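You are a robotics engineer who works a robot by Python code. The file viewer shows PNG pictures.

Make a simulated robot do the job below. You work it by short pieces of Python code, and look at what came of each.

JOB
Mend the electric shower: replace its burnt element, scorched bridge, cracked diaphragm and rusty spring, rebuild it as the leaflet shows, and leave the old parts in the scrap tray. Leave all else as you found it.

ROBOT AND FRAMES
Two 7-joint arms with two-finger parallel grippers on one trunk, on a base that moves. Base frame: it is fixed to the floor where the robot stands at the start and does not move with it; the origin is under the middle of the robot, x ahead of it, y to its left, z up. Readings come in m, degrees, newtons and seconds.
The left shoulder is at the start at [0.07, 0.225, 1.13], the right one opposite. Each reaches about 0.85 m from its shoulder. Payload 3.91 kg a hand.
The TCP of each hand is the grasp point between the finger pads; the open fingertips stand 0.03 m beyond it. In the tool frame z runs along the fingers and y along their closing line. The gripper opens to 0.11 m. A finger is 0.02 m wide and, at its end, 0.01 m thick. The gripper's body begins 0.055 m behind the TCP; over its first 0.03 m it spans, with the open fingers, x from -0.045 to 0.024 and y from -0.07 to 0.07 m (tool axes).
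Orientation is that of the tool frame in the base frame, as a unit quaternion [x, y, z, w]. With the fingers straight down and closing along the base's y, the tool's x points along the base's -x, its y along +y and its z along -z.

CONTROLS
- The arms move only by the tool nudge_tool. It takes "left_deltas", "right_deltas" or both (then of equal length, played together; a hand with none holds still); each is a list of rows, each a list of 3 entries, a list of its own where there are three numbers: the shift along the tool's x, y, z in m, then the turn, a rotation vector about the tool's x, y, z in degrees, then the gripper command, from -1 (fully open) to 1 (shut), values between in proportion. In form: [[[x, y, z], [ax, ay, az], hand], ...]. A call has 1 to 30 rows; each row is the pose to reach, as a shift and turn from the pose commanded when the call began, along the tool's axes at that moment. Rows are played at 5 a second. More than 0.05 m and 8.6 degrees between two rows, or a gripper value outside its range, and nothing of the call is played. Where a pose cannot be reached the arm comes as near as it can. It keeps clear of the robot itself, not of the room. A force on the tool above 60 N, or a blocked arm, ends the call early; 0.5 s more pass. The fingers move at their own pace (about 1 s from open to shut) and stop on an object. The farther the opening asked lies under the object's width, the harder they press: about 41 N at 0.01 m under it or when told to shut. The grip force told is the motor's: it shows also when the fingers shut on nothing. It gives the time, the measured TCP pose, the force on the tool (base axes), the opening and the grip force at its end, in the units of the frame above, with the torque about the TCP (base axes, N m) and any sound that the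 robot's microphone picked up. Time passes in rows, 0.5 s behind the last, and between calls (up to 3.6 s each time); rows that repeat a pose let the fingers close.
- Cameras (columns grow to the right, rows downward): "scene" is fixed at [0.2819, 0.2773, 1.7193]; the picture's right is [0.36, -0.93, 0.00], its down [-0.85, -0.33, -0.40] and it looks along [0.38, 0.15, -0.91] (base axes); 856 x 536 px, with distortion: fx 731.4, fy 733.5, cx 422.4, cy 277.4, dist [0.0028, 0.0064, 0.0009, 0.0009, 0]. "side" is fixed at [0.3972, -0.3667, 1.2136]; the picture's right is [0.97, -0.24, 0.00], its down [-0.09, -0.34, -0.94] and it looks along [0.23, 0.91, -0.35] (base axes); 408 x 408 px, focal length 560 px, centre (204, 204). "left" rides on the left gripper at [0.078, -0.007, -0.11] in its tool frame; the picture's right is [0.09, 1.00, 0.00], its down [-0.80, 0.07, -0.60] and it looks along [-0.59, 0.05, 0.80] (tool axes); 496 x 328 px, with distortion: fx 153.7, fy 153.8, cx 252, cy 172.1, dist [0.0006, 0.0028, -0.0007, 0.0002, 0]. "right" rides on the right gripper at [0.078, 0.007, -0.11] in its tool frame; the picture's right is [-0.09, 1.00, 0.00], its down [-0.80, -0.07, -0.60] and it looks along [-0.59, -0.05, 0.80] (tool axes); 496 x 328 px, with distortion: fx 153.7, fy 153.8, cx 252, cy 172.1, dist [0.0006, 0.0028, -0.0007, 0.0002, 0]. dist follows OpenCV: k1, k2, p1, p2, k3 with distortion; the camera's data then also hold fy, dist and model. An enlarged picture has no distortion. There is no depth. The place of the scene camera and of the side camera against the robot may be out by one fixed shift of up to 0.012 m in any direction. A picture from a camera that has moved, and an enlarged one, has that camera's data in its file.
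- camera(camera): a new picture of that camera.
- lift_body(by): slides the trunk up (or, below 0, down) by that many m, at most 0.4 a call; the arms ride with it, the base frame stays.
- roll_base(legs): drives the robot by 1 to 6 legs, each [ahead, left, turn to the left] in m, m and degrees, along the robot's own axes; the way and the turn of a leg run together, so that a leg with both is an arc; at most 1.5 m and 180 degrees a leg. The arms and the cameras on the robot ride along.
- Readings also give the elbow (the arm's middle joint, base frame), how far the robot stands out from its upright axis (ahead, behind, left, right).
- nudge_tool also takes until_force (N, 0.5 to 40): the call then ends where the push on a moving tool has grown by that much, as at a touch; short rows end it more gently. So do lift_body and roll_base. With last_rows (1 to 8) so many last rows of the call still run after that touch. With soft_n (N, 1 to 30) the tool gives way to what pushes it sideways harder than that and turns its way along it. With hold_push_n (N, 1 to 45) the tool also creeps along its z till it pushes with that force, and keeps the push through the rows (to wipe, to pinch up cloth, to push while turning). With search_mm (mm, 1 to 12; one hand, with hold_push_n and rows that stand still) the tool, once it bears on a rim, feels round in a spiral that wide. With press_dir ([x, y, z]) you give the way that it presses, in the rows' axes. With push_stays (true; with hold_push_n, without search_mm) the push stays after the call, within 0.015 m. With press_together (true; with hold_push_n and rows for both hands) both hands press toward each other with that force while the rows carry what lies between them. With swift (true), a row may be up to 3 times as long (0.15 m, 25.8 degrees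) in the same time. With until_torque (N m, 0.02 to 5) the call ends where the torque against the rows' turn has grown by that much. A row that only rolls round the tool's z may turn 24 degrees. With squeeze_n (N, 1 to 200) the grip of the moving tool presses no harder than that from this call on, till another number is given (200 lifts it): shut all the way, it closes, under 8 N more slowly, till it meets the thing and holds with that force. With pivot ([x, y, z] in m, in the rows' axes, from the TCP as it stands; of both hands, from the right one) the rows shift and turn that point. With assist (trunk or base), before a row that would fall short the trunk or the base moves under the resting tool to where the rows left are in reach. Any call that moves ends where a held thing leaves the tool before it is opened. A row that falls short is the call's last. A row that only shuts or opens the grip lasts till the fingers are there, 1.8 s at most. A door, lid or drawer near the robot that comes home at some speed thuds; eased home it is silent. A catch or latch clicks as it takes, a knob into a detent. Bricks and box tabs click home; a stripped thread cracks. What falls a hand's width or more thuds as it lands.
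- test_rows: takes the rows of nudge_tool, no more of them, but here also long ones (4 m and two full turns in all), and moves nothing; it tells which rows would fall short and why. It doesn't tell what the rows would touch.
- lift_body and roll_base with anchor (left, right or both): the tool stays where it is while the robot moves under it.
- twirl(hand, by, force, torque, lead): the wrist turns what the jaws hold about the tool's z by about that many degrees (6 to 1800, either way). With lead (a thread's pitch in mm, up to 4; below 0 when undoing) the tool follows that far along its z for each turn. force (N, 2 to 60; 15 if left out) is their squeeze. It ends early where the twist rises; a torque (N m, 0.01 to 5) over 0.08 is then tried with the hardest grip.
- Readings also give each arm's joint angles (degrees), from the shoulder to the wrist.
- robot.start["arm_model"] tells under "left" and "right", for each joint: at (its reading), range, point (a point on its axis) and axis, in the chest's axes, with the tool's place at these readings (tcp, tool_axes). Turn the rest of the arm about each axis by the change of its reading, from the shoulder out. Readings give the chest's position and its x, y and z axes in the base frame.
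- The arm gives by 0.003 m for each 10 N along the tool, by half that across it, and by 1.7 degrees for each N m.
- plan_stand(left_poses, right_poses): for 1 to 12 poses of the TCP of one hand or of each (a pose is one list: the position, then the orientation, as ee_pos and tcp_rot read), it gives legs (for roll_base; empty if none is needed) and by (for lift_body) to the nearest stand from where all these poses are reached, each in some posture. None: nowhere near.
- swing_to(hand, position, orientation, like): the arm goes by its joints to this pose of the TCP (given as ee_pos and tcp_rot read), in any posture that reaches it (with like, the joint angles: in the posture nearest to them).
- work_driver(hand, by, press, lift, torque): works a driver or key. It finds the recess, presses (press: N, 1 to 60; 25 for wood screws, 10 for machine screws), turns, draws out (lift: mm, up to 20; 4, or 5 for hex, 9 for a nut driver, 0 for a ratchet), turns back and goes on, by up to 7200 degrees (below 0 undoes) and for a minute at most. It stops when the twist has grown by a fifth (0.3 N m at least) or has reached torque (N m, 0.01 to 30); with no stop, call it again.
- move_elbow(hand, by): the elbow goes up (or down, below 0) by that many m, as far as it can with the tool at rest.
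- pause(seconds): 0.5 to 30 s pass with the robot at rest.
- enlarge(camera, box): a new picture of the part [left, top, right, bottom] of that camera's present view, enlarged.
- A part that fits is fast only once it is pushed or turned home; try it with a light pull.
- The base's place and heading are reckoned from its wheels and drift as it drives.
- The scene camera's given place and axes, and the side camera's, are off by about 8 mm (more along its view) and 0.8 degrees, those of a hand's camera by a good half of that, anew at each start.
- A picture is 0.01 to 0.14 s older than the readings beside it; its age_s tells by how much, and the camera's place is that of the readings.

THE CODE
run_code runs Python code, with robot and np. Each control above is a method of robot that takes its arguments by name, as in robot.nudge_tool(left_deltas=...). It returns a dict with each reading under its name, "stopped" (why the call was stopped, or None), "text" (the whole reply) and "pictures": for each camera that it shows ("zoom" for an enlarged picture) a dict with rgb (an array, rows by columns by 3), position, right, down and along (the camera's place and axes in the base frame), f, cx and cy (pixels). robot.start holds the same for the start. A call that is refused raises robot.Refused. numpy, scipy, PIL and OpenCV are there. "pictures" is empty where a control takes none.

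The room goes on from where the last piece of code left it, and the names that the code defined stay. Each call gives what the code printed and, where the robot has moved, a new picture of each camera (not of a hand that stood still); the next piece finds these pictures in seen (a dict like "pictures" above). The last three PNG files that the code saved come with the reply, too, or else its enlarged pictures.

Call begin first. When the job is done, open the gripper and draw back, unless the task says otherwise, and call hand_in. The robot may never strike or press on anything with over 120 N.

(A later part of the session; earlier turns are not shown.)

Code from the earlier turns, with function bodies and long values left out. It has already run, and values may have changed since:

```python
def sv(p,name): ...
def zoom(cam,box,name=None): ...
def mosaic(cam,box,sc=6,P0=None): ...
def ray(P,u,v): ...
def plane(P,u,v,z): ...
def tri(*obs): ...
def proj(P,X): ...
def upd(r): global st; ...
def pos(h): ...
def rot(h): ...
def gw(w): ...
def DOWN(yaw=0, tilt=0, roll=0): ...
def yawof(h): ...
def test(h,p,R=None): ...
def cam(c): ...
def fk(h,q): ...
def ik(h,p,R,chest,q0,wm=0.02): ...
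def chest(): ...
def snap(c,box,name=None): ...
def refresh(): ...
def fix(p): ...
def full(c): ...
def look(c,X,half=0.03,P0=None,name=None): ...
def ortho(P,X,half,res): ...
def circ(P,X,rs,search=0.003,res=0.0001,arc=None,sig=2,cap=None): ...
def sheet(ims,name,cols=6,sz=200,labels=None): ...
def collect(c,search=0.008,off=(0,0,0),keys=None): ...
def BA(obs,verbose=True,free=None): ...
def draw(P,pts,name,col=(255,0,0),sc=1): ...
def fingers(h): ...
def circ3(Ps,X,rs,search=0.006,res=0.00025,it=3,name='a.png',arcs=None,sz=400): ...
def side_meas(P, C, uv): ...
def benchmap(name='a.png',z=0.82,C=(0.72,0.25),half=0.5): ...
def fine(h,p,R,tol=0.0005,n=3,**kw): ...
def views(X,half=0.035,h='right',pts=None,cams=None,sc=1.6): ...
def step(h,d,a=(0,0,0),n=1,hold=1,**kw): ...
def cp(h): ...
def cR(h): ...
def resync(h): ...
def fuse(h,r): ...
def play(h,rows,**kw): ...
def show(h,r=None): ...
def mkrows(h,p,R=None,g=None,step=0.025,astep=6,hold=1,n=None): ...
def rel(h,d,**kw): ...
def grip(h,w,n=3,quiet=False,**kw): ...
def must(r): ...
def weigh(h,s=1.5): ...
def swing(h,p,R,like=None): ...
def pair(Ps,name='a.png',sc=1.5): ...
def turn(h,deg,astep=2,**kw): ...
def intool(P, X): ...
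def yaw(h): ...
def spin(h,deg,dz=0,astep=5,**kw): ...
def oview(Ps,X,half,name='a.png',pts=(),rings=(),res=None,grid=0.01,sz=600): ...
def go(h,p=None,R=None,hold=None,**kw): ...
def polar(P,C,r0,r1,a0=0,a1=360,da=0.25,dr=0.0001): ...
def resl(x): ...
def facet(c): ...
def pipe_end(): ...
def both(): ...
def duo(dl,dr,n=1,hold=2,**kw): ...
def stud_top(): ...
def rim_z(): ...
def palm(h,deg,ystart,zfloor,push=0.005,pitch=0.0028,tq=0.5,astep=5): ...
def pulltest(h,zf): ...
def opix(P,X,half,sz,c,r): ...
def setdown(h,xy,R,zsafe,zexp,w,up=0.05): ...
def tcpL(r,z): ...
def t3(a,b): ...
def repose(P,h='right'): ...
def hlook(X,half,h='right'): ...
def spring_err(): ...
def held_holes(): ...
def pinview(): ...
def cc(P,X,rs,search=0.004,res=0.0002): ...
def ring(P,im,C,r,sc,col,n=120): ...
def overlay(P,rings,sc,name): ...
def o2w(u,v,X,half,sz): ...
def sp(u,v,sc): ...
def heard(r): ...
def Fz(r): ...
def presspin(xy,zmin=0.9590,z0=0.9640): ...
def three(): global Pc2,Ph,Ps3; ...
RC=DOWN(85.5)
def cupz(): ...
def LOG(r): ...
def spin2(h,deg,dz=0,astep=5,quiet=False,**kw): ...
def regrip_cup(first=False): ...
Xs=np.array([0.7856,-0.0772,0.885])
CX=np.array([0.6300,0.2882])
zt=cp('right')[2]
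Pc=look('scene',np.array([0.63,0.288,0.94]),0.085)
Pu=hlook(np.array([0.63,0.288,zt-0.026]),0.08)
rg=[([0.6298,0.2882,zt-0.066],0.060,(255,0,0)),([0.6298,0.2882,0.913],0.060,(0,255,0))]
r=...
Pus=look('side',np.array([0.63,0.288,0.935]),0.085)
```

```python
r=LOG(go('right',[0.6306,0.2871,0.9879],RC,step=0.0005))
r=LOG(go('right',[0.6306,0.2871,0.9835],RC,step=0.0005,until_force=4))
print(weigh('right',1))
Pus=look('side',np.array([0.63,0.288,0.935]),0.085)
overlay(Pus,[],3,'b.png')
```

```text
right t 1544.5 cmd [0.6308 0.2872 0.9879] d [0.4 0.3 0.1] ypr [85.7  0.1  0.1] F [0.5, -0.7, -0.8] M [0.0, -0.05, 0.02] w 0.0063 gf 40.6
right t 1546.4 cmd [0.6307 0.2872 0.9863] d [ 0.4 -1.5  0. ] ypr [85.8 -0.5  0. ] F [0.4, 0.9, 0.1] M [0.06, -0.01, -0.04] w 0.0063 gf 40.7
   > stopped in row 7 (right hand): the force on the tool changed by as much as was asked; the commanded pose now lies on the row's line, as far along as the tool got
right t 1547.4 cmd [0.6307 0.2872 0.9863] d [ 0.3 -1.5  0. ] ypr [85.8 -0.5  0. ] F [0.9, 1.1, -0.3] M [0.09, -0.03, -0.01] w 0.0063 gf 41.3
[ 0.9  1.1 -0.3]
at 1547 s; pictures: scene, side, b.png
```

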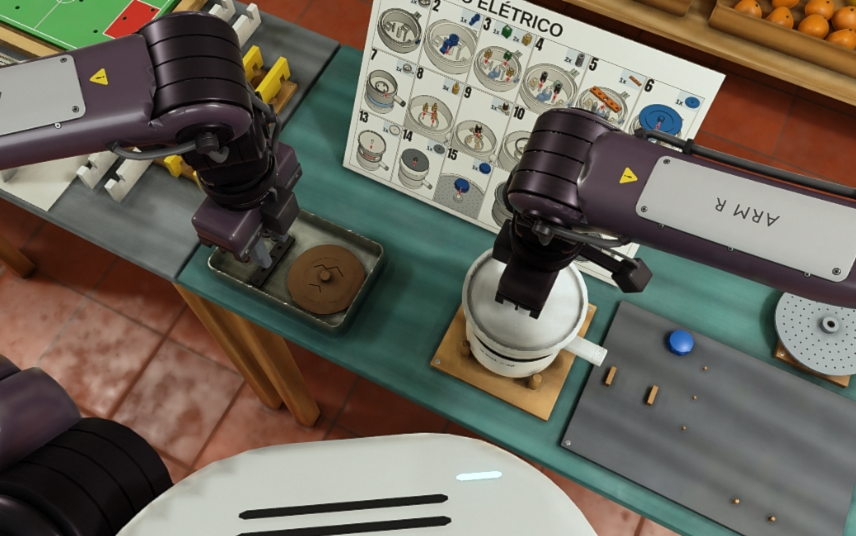

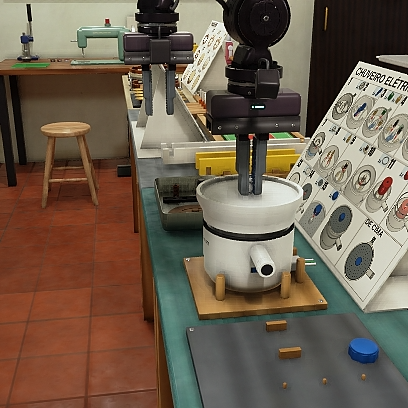

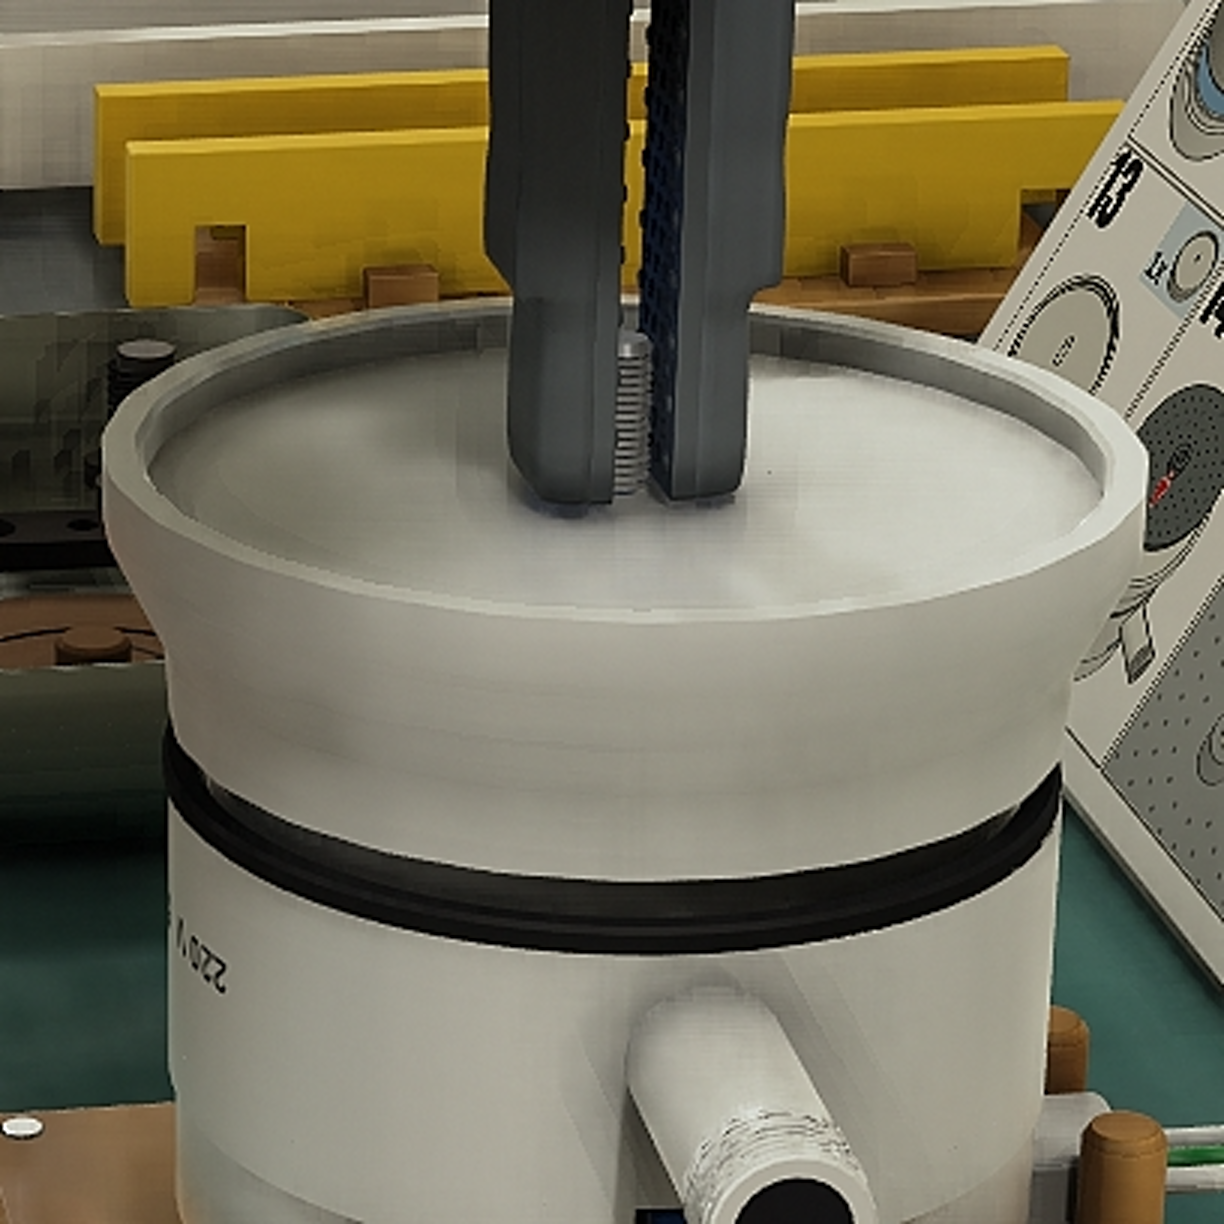

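```python
r=LOG(go('right',[0.6306,0.2874,0.9850],RC,step=0.0005))
r=LOG(grip('right',0.028))
r=LOG(go('right',[0.6304,0.2876,0.992],RC,step=0.002))
r=LOG(grip('right',0.098))
Pc=look('scene',np.array([0.63,0.288,0.94]),0.085); Pus=look('side',np.array([0.63,0.288,0.935]),0.085); Pu=hlook(np.array([0.63,0.288,0.96]),0.08)
for z in (0.959,0.960,0.961):
    print(round(z,4),[cc(P,[0.630,0.288,z],np.arange(0.0635,0.066,0.0005)) for P in (Pu,Pus,Pc)])
overlay(Pus,[],2.5,'b.png');overlay(Pu,[],2,'c.png')
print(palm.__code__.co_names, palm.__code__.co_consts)
```

```text
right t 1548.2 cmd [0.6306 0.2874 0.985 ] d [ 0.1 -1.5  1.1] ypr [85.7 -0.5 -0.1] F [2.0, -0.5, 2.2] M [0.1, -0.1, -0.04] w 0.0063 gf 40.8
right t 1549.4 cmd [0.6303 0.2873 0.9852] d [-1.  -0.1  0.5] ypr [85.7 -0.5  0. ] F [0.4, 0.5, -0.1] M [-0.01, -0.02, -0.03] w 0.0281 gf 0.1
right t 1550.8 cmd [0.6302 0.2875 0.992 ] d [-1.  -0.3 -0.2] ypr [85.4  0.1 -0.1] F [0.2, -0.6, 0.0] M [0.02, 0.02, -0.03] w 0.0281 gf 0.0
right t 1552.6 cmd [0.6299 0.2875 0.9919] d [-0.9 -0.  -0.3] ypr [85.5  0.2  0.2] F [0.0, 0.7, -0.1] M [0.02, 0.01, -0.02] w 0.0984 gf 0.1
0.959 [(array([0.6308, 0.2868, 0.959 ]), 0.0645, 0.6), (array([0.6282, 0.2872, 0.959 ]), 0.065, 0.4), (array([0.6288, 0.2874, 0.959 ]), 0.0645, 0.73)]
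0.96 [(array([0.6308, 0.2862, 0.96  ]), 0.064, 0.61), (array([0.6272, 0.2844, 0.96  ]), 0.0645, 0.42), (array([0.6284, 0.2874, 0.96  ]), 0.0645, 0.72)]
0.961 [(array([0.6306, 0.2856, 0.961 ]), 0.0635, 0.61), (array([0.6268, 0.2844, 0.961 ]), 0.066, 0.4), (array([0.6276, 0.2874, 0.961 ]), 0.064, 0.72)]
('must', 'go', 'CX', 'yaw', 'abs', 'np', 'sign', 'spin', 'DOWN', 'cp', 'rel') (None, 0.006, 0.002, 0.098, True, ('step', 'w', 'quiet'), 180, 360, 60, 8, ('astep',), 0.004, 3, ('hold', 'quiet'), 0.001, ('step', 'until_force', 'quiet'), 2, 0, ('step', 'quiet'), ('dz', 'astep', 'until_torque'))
at 1553 s; pictures: scene, right, side, b.png, c.png
```

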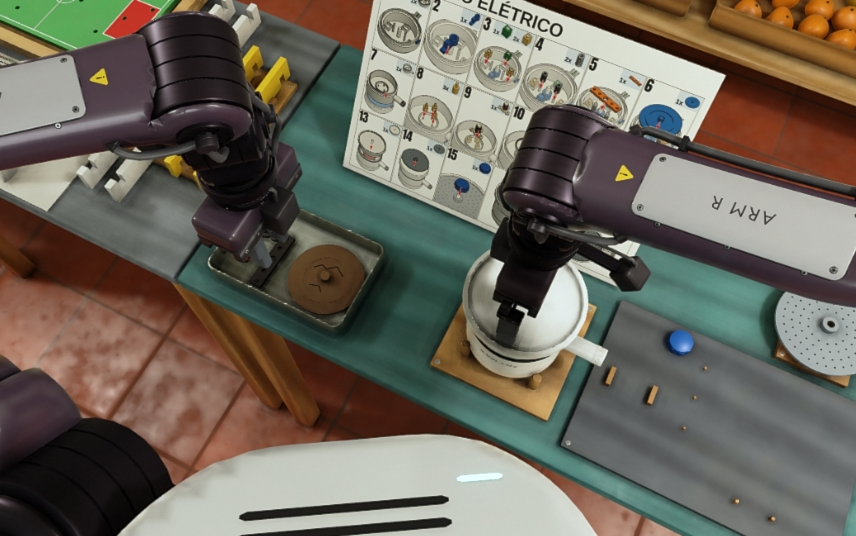

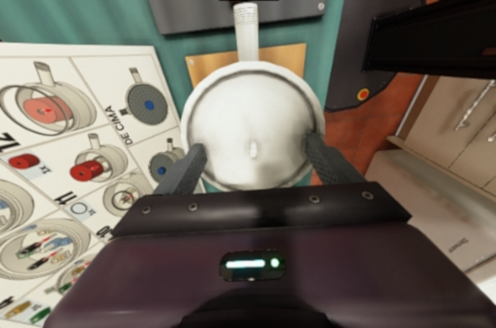

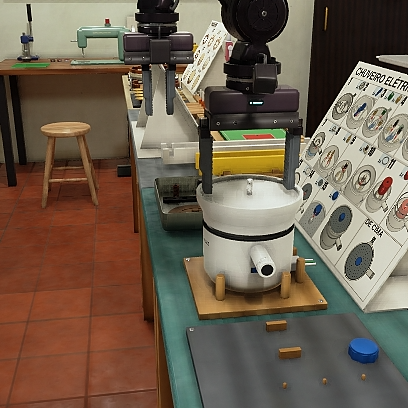

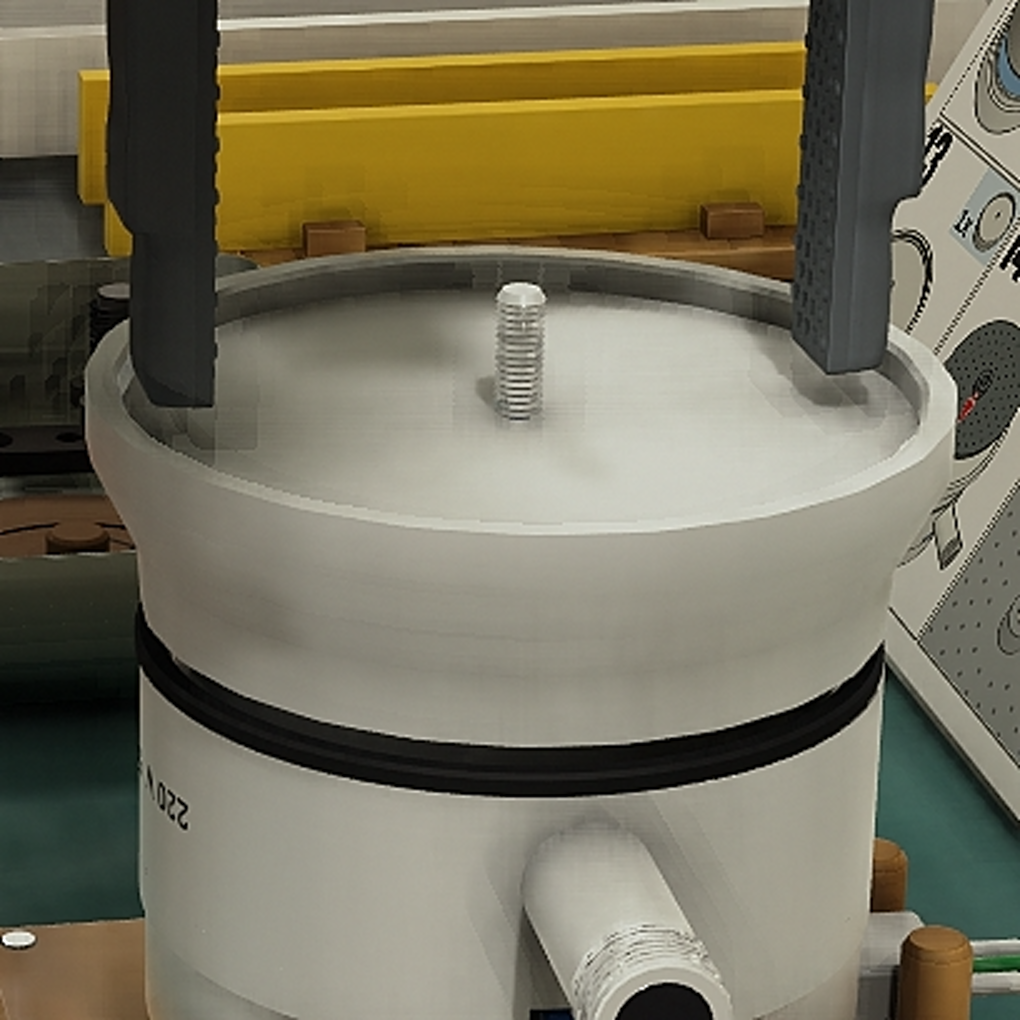

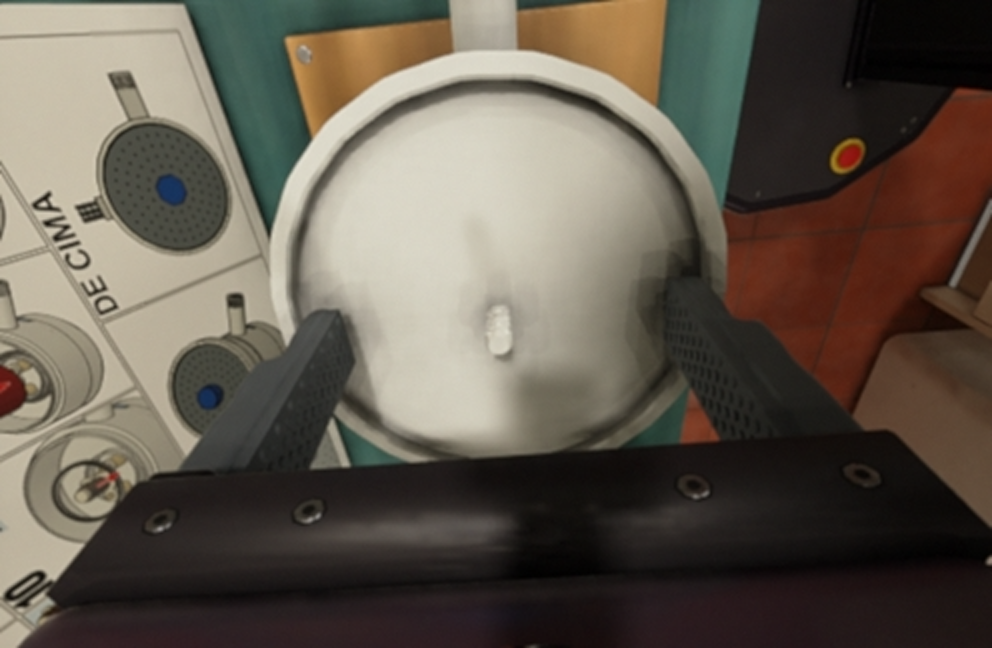

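```python
CX=np.array([0.6306,0.2872])
def gap():
    P=look('side',np.array([0.63,0.287,0.94]),0.05)
    # height of the stud's top
    return P
def palm2(zf,deg=-180,push=0.004,tq=0.3,ystart=265.5,parts=2):
    LOG(go('right',[*CX,zf+0.005],None,step=0.002,w=0.098,quiet=True))
    spin2('right',ystart-yaw('right'),astep=8,quiet=True)
    LOG(go('right',[*CX,zf+0.002],DOWN(ystart),step=0.001,quiet=True))
    r=LOG(go('right',[*CX,zf-0.004],DOWN(ystart),step=0.0007,until_force=3,quiet=True))
    zt=cp('right')[2]; print('touch',round(zt,4),bool(r['stopped']))
    LOG(go('right',[*CX,zt-push],DOWN(ystart),step=0.001))
    for j in range(parts):
        r=spin2('right',deg/parts,dz=0.002*deg/parts/360,astep=5,until_torque=tq)
        if r['stopped']: break
    return zt,r
zf,r=palm2(0.985)
Pus=look('side',np.array([0.63,0.288,0.935]),0.085);overlay(Pus,[],2.5,'a.png')
zf,r=palm2(zf-0.001)
Pus=look('side',np.array([0.63,0.288,0.935]),0.085);overlay(Pus,[],2.5,'b.png')
```

```text
right t 1561.8 cmd [0.6307 0.2872 0.9855] d [ 0.2 -0.5 -0. ] ypr [-94.5  -0.1  -0.1] F [2.1, -0.6, 2.3] M [0.02, -0.1, -0.03] w 0.0985 gf 0.5
   > stopped in row 8 (right hand): the force on the tool changed by as much as was asked; the commanded pose now lies on the row's line, as far along as the tool got
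touch 0.9855 True
right t 1563.0 cmd [0.6306 0.2872 0.9815] d [-0.1 -0.5  3.9] ypr [-94.5   0.    0. ] F [0.0, 0.3, 9.1] M [0.01, 0.09, -0.04] w 0.0985 gf 0.1
right t 1567.0 cmd [0.6306 0.2872 0.981 ] d [-1.2  1.2  2.7] ypr [175.5   0.2  -0. ] F [-0.5, -3.3, 11.7] M [-0.04, 0.05, 0.08] w 0.0985 gf 0.2
right t 1571.0 cmd [0.6306 0.2872 0.9805] d [-1.2  1.3  2.7] ypr [85.9 -0.1 -0.1] F [0.6, -0.1, 11.2] M [-0.01, 0.12, 0.12] w 0.0984 gf 0.1
right t 1581.0 cmd [0.6304 0.2873 0.9839] d [ 1.  -0.8  0.1] ypr [-94.8   0.    0. ] F [1.4, 0.3, 0.1] M [-0.03, 0.01, -0.01] w 0.0985 gf 1.3
   > stopped in row 8 (right hand): the force on the tool changed by as much as was asked; the commanded pose now lies on the row's line, as far along as the tool got
touch 0.9839 True
right t 1582.2 cmd [0.6306 0.2872 0.9799] d [ 0.6 -0.3  4. ] ypr [-94.3  -0.1  -0.1] F [-2.4, -1.9, 11.8] M [-0.08, 0.03, -0.03] w 0.0984 gf 0.0
right t 1586.2 cmd [0.6306 0.2872 0.9794] d [-0.1 -0.2  3.3] ypr [175.9   0.2  -0.1] F [1.0, 2.7, 8.2] M [-0.09, 0.03, 0.06] w 0.0984 gf 0.2
right t 1590.4 cmd [0.6306 0.2872 0.9789] d [0.5 0.6 3.6] ypr [85.9 -0.2 -0.2] F [0.2, 1.0, 10.2] M [0.03, 0.13, 0.11] w 0.0984 gf 0.1
at 1590 s; pictures: scene, right, side, a.png, b.png
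```

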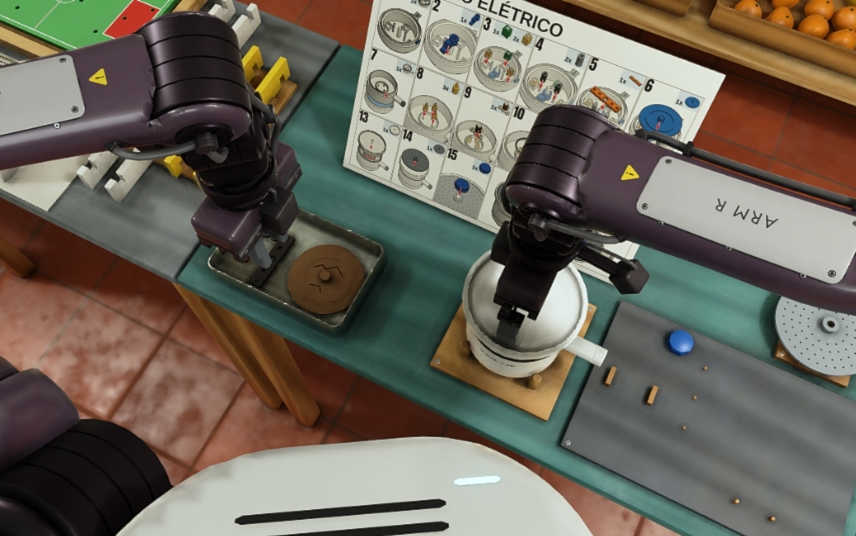

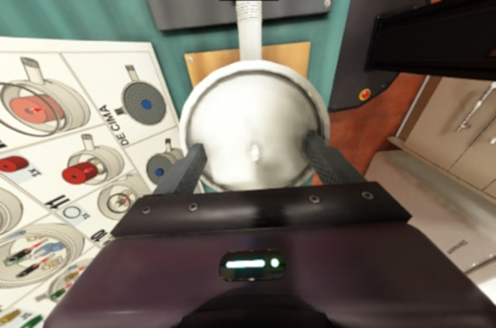

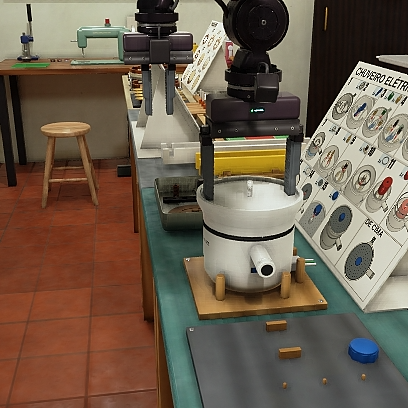

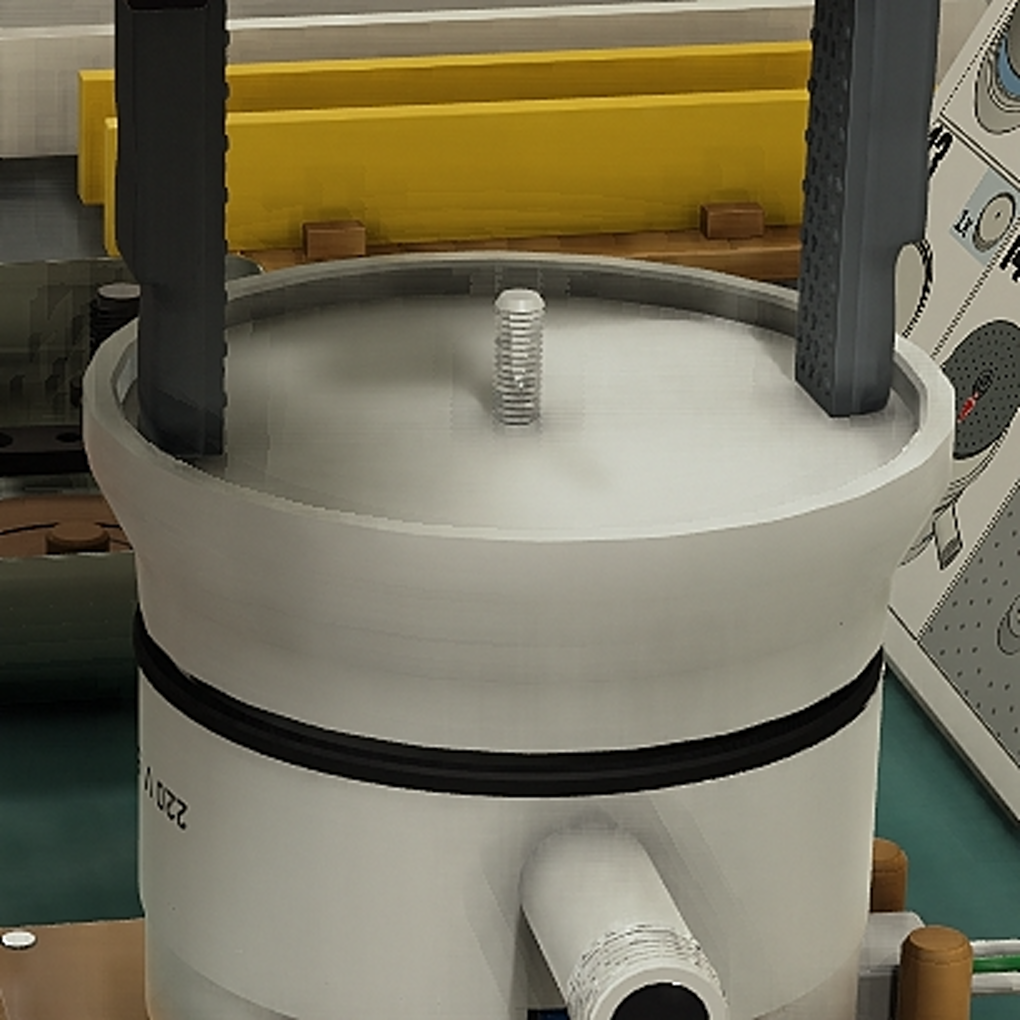

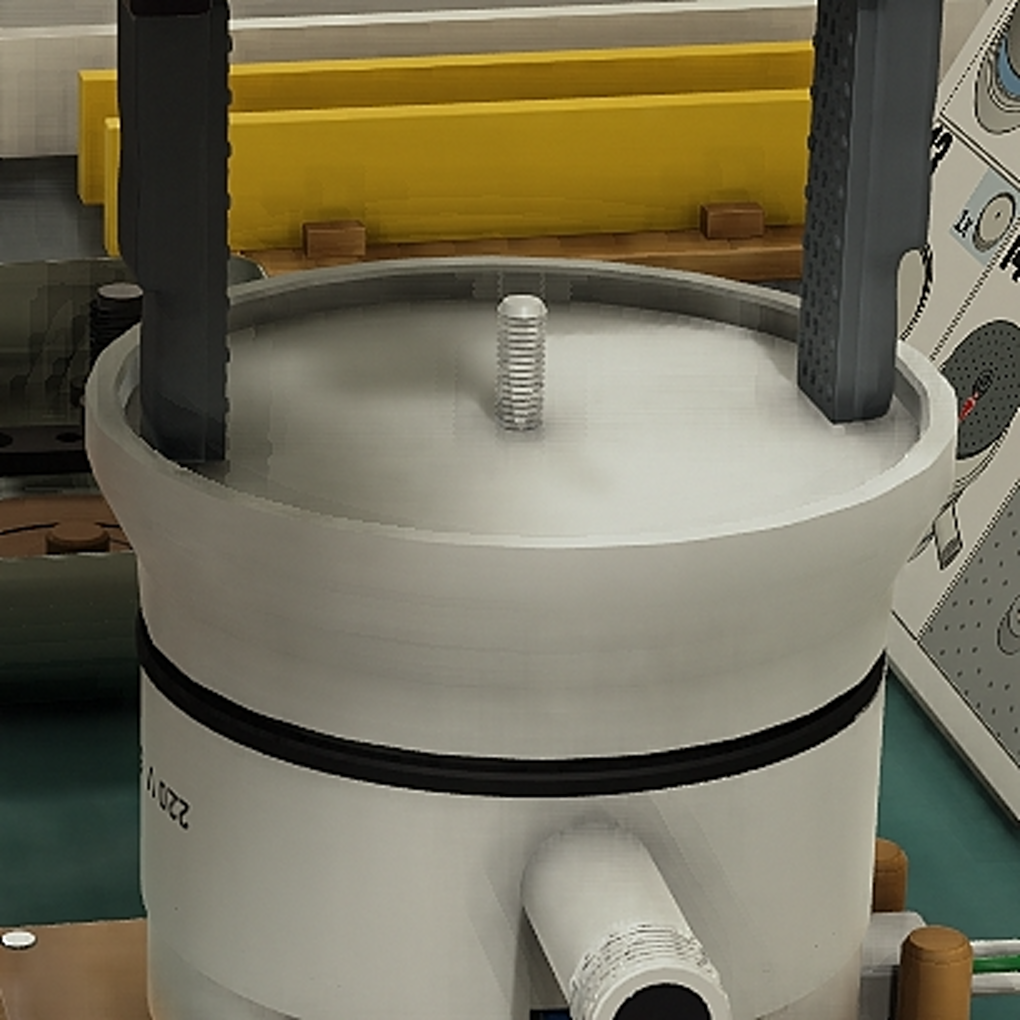

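```python
tot=360
for k in range(3):
    zf,r=palm2(zf-0.001,push=0.0055,tq=0.22,parts=3)
    tot+=265.5-yaw('right'); print('total',tot)
    if r['stopped'] or r['right_moment'][2]>0.28: break
Pus=look('side',np.array([0.63,0.288,0.935]),0.085);overlay(Pus,[],2.5,'b.png')
```

```text
right t 1600.2 cmd [0.6306 0.2871 0.9817] d [ 1.4 -0.1  0. ] ypr [-94.4   0.2  -0. ] F [0.4, 0.3, -0.4] M [-0.02, -0.01, 0.01] w 0.0984 gf 0.0
   > stopped in row 7 (right hand): the force on the tool changed by as much as was asked; the commanded pose now lies on the row's line, as far along as the tool got
touch 0.9817 True
right t 1601.7 cmd [0.6306 0.2872 0.9762] d [1.3 0.1 5.3] ypr [-94.4   0.2  -0.1] F [-0.3, -1.5, 10.8] M [-0.08, 0.07, 0.02] w 0.0985 gf 0.3
right t 1604.5 cmd [0.6306 0.2872 0.9759] d [-1.2  1.   5.6] ypr [-154.3    0.1    0. ] F [-1.5, -0.6, 13.2] M [-0.04, 0.09, 0.11] w 0.0985 gf 0.1
right t 1607.2 cmd [0.6306 0.2872 0.9755] d [-0.8  1.4  5.6] ypr [145.9  -0.1  -0.1] F [-2.3, 0.4, 14.6] M [-0.07, 0.12, 0.12] w 0.0985 gf 0.4
right t 1610.0 cmd [0.6306 0.2872 0.9752] d [-0.7  1.8  5.6] ypr [85.7 -0.1 -0.2] F [0.1, 1.8, 11.8] M [0.06, 0.18, 0.1] w 0.0985 gf 0.2
total 540.0
right t 1619.5 cmd [0.6307 0.2874 0.9822] d [-0.1 -0.1  0. ] ypr [-94.5  -0.1   0.1] F [-0.2, -0.1, 1.8] M [0.01, 0.03, 0.01] w 0.0984 gf 0.1
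   > stopped in row 4 (right hand): the force on the tool changed by as much as was asked; the commanded pose now lies on the row's line, as far along as the tool got
touch 0.9822 True
right t 1621.0 cmd [0.6306 0.2872 0.9767] d [-0.1  0.   5.4] ypr [-94.6   0.    0. ] F [0.0, -0.1, 11.8] M [0.02, 0.1, -0.01] w 0.0984 gf 0.1
right t 1623.8 cmd [0.6306 0.2872 0.9764] d [-0.4  0.1  5.3] ypr [-154.3    0.4   -0. ] F [-0.2, 1.0, 13.2] M [-0.08, 0.06, 0.1] w 0.0984 gf 0.0
right t 1626.5 cmd [0.6306 0.2872 0.976 ] d [0.2 1.  5.9] ypr [145.6  -0.   -0.1] F [0.2, 0.4, 10.2] M [-0.06, 0.06, 0.11] w 0.0984 gf 0.1
right t 1629.1 cmd [0.6318 0.2883 0.9807] d [0. 0. 0.] ypr [100.   -0.2  -0. ] F [0.5, 0.3, 0.7] M [0.04, 0.03, -0.01] w 0.0984 gf 0.0
   > stopped in row 12 (right hand): the torque grew by the amount asked; the commanded pose is now the measured one
total 705.5218955899934
at 1629 s; pictures: scene, right, side, b.png
```

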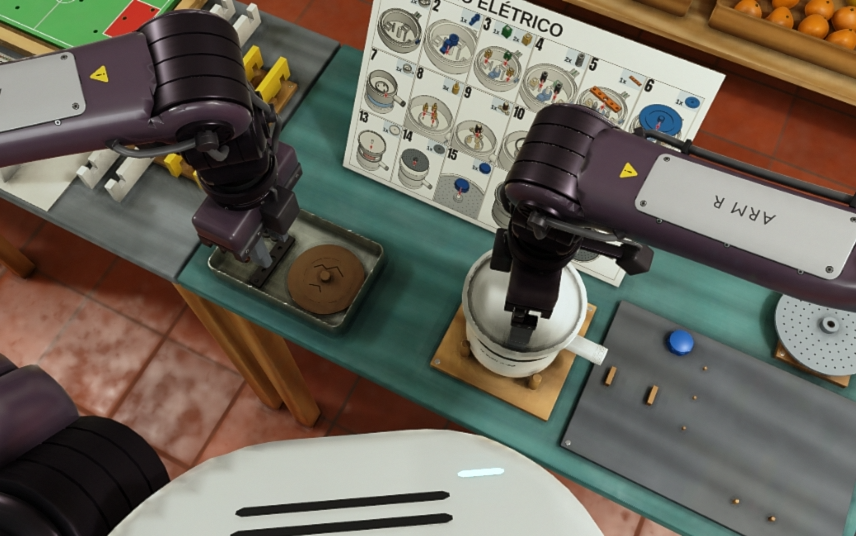

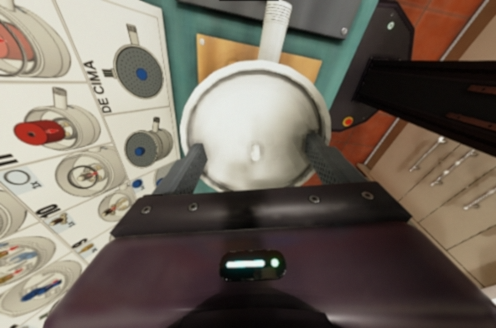

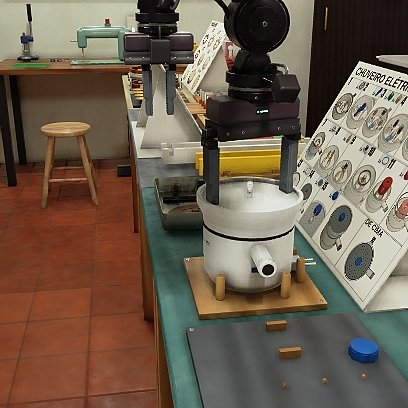

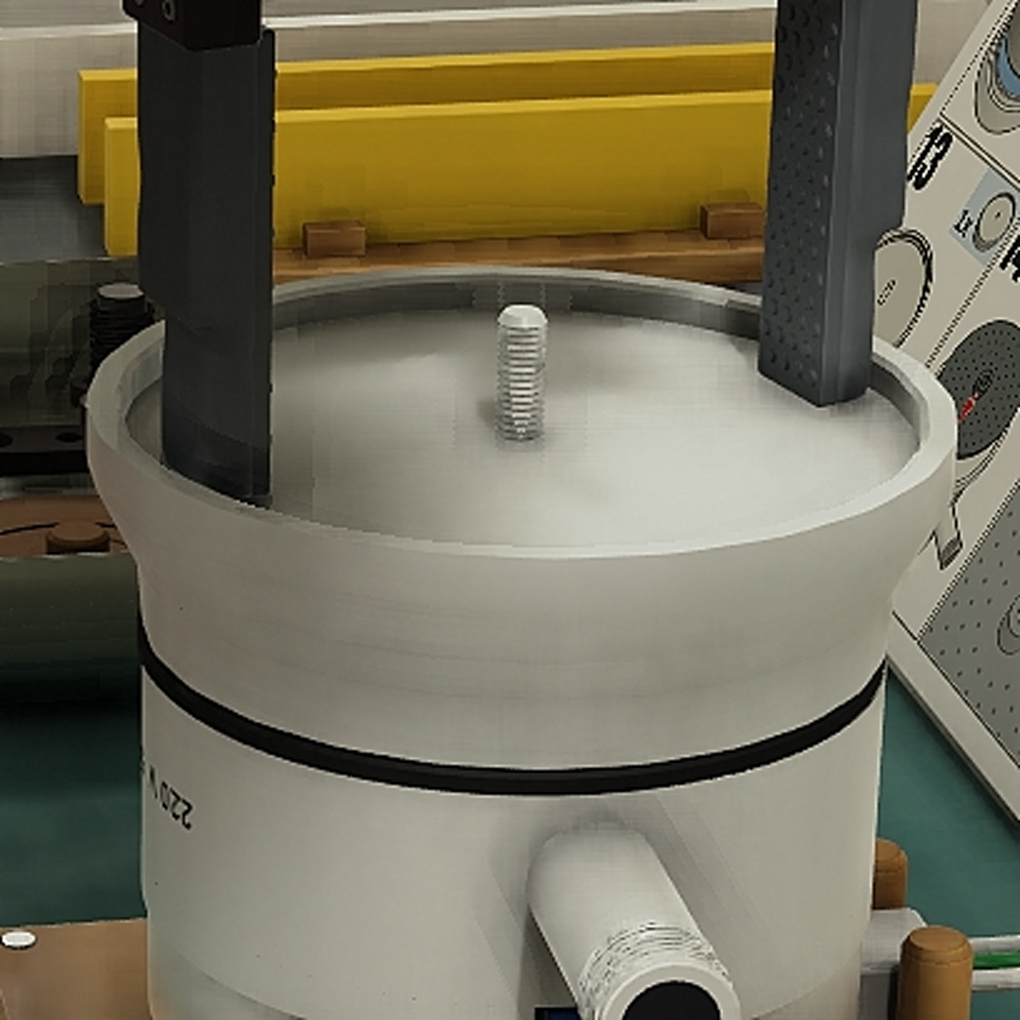

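```python
CX=np.array([0.6310,0.2878])
y=yaw('right')
r=LOG(go('right',[*CX,0.9805],DOWN(y),step=0.001))
r=LOG(go('right',[*CX,0.9730],DOWN(y),step=0.001))
r=LOG(go('right',[*CX,0.9660],DOWN(y),step=0.001,hold=2))
for j in range(16):
    r=LOG(go('right',[*CX,0.9660],DOWN(yaw('right')-3),astep=1.5,hold=2))
    if r['stopped'] or r['right_moment'][2]>0.97: break
Pus=look('side',np.array([0.63,0.288,0.935]),0.085);overlay(Pus,[],2.5,'b.png')
```

```text
right t 1629.6 cmd [0.6312 0.2878 0.9806] d [0.2 0.  0.1] ypr [99.8 -0.2 -0. ] F [0.3, -0.1, 1.5] M [-0.03, 0.03, 0.02] w 0.0984 gf 0.1
right t 1631.5 cmd [0.631  0.2878 0.973 ] d [ 0.4 -0.3  8.6] ypr [99.7  0.1 -0.1] F [0.7, -2.0, 17.9] M [-0.07, 0.11, 0.0] w 0.0984 gf 0.1
right t 1633.4 cmd [0.631  0.2878 0.966 ] d [ 0.5 -0.3 15.4] ypr [99.7 -0.1 -0.1] F [-0.9, -2.4, 34.0] M [-0.17, 0.26, -0.04] w 0.0984 gf 0.1
right t 1634.5 cmd [0.631  0.2878 0.966 ] d [ 0.1  0.  15.4] ypr [97.7  0.  -0.2] F [0.7, -3.7, 33.7] M [-0.17, 0.23, 0.52] w 0.0984 gf 0.0
right t 1635.6 cmd [0.631  0.2878 0.966 ] d [ 0.3  0.1 15.4] ypr [95.1  0.2 -0.1] F [-0.4, -2.7, 30.8] M [-0.1, 0.24, 0.49] w 0.0984 gf 0.1
right t 1636.7 cmd [0.631  0.2878 0.966 ] d [ 0.3  0.  15.4] ypr [92.1 -0.2 -0.2] F [0.8, -3.8, 30.4] M [-0.13, 0.2, 0.69] w 0.0984 gf 0.1
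right t 1637.8 cmd [0.631  0.2878 0.966 ] d [ 0.4  0.  15.3] ypr [89.4 -0.2 -0.2] F [-0.4, -2.4, 33.0] M [-0.12, 0.25, 0.75] w 0.0984 gf 0.1
right t 1638.9 cmd [0.631  0.2878 0.966 ] d [ 0.3  0.  15.3] ypr [86.2 -0.2  0. ] F [2.7, -2.6, 32.0] M [-0.11, 0.2, 0.82] w 0.0984 gf 0.0
right t 1640.0 cmd [0.631  0.2878 0.966 ] d [ 0.3 -0.1 15.3] ypr [83.5 -0.2 -0.2] F [-0.8, -0.8, 31.1] M [-0.1, 0.23, 0.88] w 0.0984 gf 0.1
right t 1640.9 cmd [0.631  0.2878 0.966 ] d [ 0.3 -0.2 15.3] ypr [80.8 -0.2 -0.1] F [-1.0, -2.1, 32.6] M [-0.17, 0.21, 0.99] w 0.0984 gf 0.1
at 1641 s; pictures: scene, right, side, b.png
```

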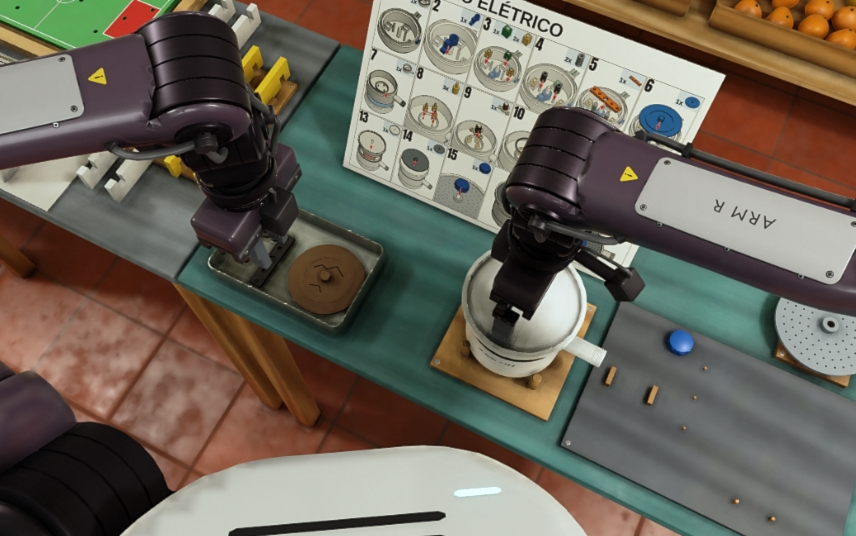

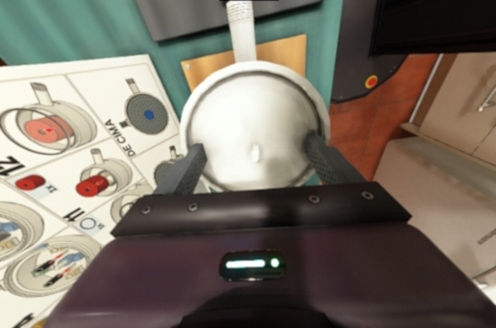

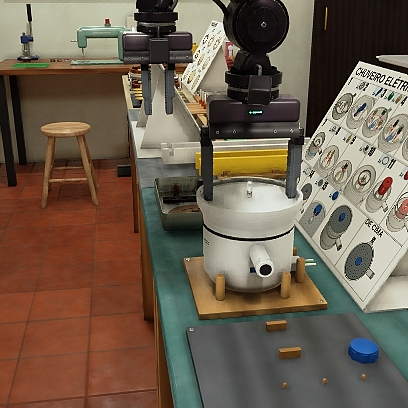

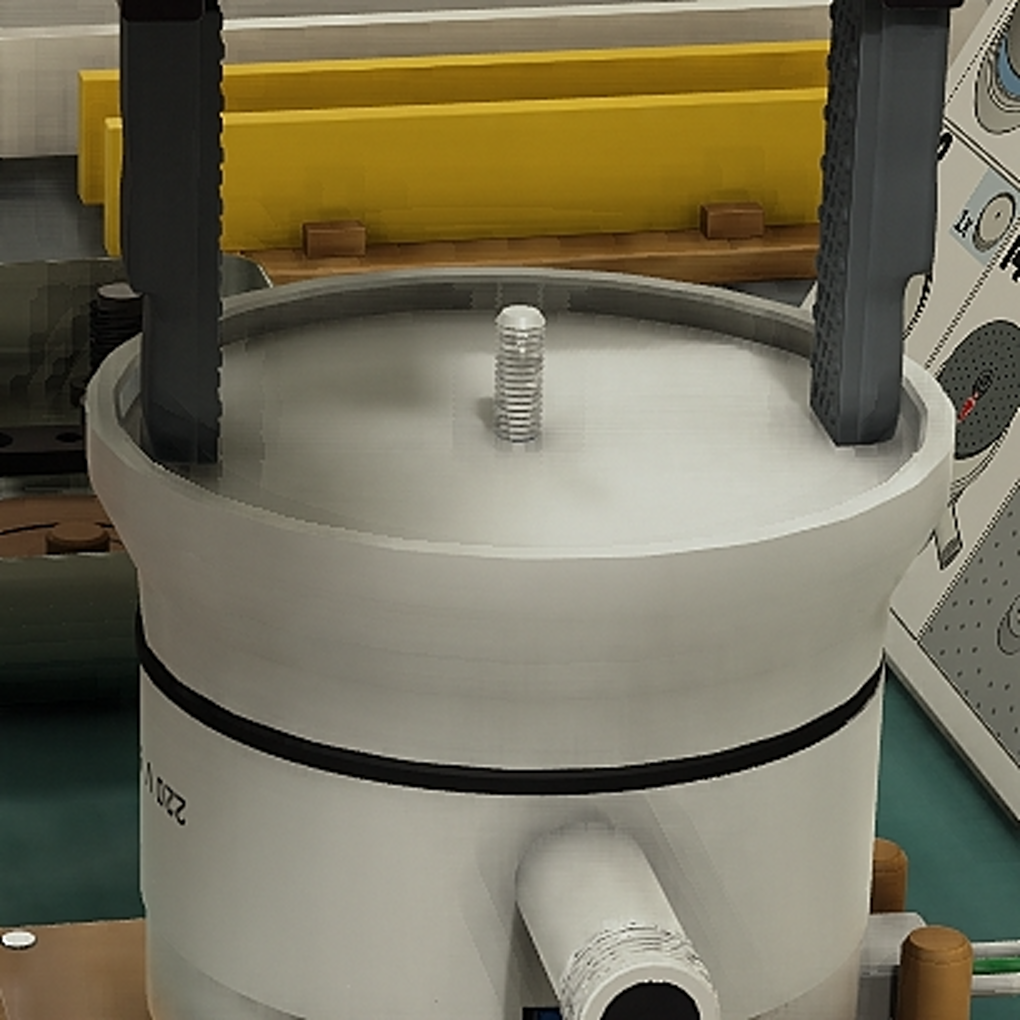

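```python
r=LOG(go('right',[*CX,0.9660],DOWN(yaw('right')+1.5),astep=1.5))
r=LOG(go('right',[*CX,0.985],None,step=0.0015))
r=LOG(go('right',[*CX,1.02],RC,step=0.006,w=0.098))
Pu=hlook(np.array([0.63,0.288,0.96]),0.08)
r=LOG(go('right',[0.66,0.10,1.03],RC,step=0.02,w=0.036))
r=LOG(go('right',[0.7856,-0.0769,0.97],RC,step=0.02))
r=LOG(go('right',[0.7856,-0.0769,0.91],RC,step=0.01))
Pc=look('scene',np.array([0.63,0.288,0.955]),0.08); Pus=look('side',np.array([0.63,0.288,0.955]),0.08)
for z in (0.955,0.956):
    print(round(z,4),[cc(P,[0.630,0.288,z],np.arange(0.0635,0.066,0.0005)) for P in (Pu,Pus,Pc)])
for z in (0.968,0.969):
    print('stud',z,[cc(P,[0.630,0.288,z],[0.0026,0.0028,0.003,0.0032],res=0.0001) for P in (Pu,Pus,Pc)])
Xv=np.array([0.7856,-0.0769,0.848])
Pv=hlook(Xv,0.03); Pvc=look('scene',Xv,0.07)
for z in (0.850,0.852,0.854):
    print('hub',z,[cc(P,[0.7856,-0.0769,z],[0.004,0.0045,0.005,0.0055],res=0.0001) for P in (Pv,Pvc)],[cc(P,[0.7856,-0.0769,z],[0.0095,0.010,0.0105],res=0.0001) for P in (Pv,Pvc)])
overlay(Pv,[],2,'a.png');overlay(Pvc,[],1.3,'b.png');overlay(Pc,[],1.3,'c.png')
```

```text
right t 1641.5 cmd [0.631  0.2878 0.966 ] d [ 0.5 -0.2 15.3] ypr [80.8 -0.2  0. ] F [-1.7, -0.8, 30.7] M [-0.13, 0.07, 0.18] w 0.0984 gf 0.0
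right t 1644.4 cmd [0.6305 0.2879 0.985 ] d [-0.9  0.3  0. ] ypr [80.2  0.   0. ] F [-0.3, -0.2, 0.2] M [0.04, 0.01, 0.04] w 0.0984 gf 0.1
right t 1646.0 cmd [0.631  0.2875 1.0195] d [ 0.1 -0.7 -1.4] ypr [85.4  0.1  0.1] F [0.5, 0.7, 0.8] M [0.0, 0.04, -0.01] w 0.0984 gf 0.1
right t 1648.7 cmd [0.6598 0.1005 1.0293] d [-0.4  1.  -1.4] ypr [85.5 -0.3 -0.1] F [0.6, -0.7, 0.0] M [-0.01, -0.01, 0.02] w 0.0364 gf 0.0
right t 1652.5 cmd [ 0.7853 -0.0771  0.9698] d [-0.5 -0.5 -0.4] ypr [85.5  0.2 -0.2] F [-0.4, -0.7, 0.3] M [-0.01, 0.03, 0.01] w 0.0364 gf 0.1
right t 1654.4 cmd [ 0.7853 -0.0772  0.9103] d [-1.  -0.9  0.8] ypr [85.5  0.2 -0.2] F [-0.4, 0.4, -0.5] M [0.02, 0.01, -0.02] w 0.0364 gf 0.1
0.955 [(array([0.6306, 0.2884, 0.955 ]), 0.064, 0.82), (array([0.6288, 0.284 , 0.955 ]), 0.065, 0.57), (array([0.6294, 0.2884, 0.955 ]), 0.0645, 0.91)]
0.956 [(array([0.6306, 0.2882, 0.956 ]), 0.064, 0.82), (array([0.6326, 0.2866, 0.956 ]), 0.066, 0.47), (array([0.629 , 0.2884, 0.956 ]), 0.0645, 0.92)]
stud 0.968 [(array([0.6307, 0.2899, 0.968 ]), 0.003, 0.39), (array([0.6276, 0.284 , 0.968 ]), 0.0032, 0.35), (array([0.631 , 0.2881, 0.968 ]), 0.0032, 0.42)]
stud 0.969 [(array([0.6306, 0.2894, 0.969 ]), 0.003, 0.4), (array([0.6302, 0.291 , 0.969 ]), 0.003, 0.56), (array([0.6305, 0.288 , 0.969 ]), 0.0032, 0.41)]
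hub 0.85 [(array([ 0.7848, -0.0754,  0.85  ]), 0.005, 0.82), (array([ 0.787 , -0.0775,  0.85  ]), 0.0045, 0.76)] [(array([ 0.7849, -0.0755,  0.85  ]), 0.01, 0.62), (array([ 0.7871, -0.0777,  0.85  ]), 0.01, 0.45)]
hub 0.852 [(array([ 0.7847, -0.0764,  0.852 ]), 0.0045, 0.82), (array([ 0.7859, -0.0768,  0.852 ]), 0.0045, 0.76)] [(array([ 0.7847, -0.0764,  0.852 ]), 0.01, 0.6), (array([ 0.7859, -0.0769,  0.852 ]), 0.01, 0.45)]
hub 0.854 [(array([ 0.7845, -0.0772,  0.854 ]), 0.0045, 0.89), (array([ 0.7847, -0.0759,  0.854 ]), 0.0045, 0.77)] [(array([ 0.7845, -0.0773,  0.854 ]), 0.01, 0.53), (array([ 0.7847, -0.0761,  0.854 ]), 0.01, 0.45)]
at 1654 s; pictures: scene, right, side, a.png, b.png, c.png
```

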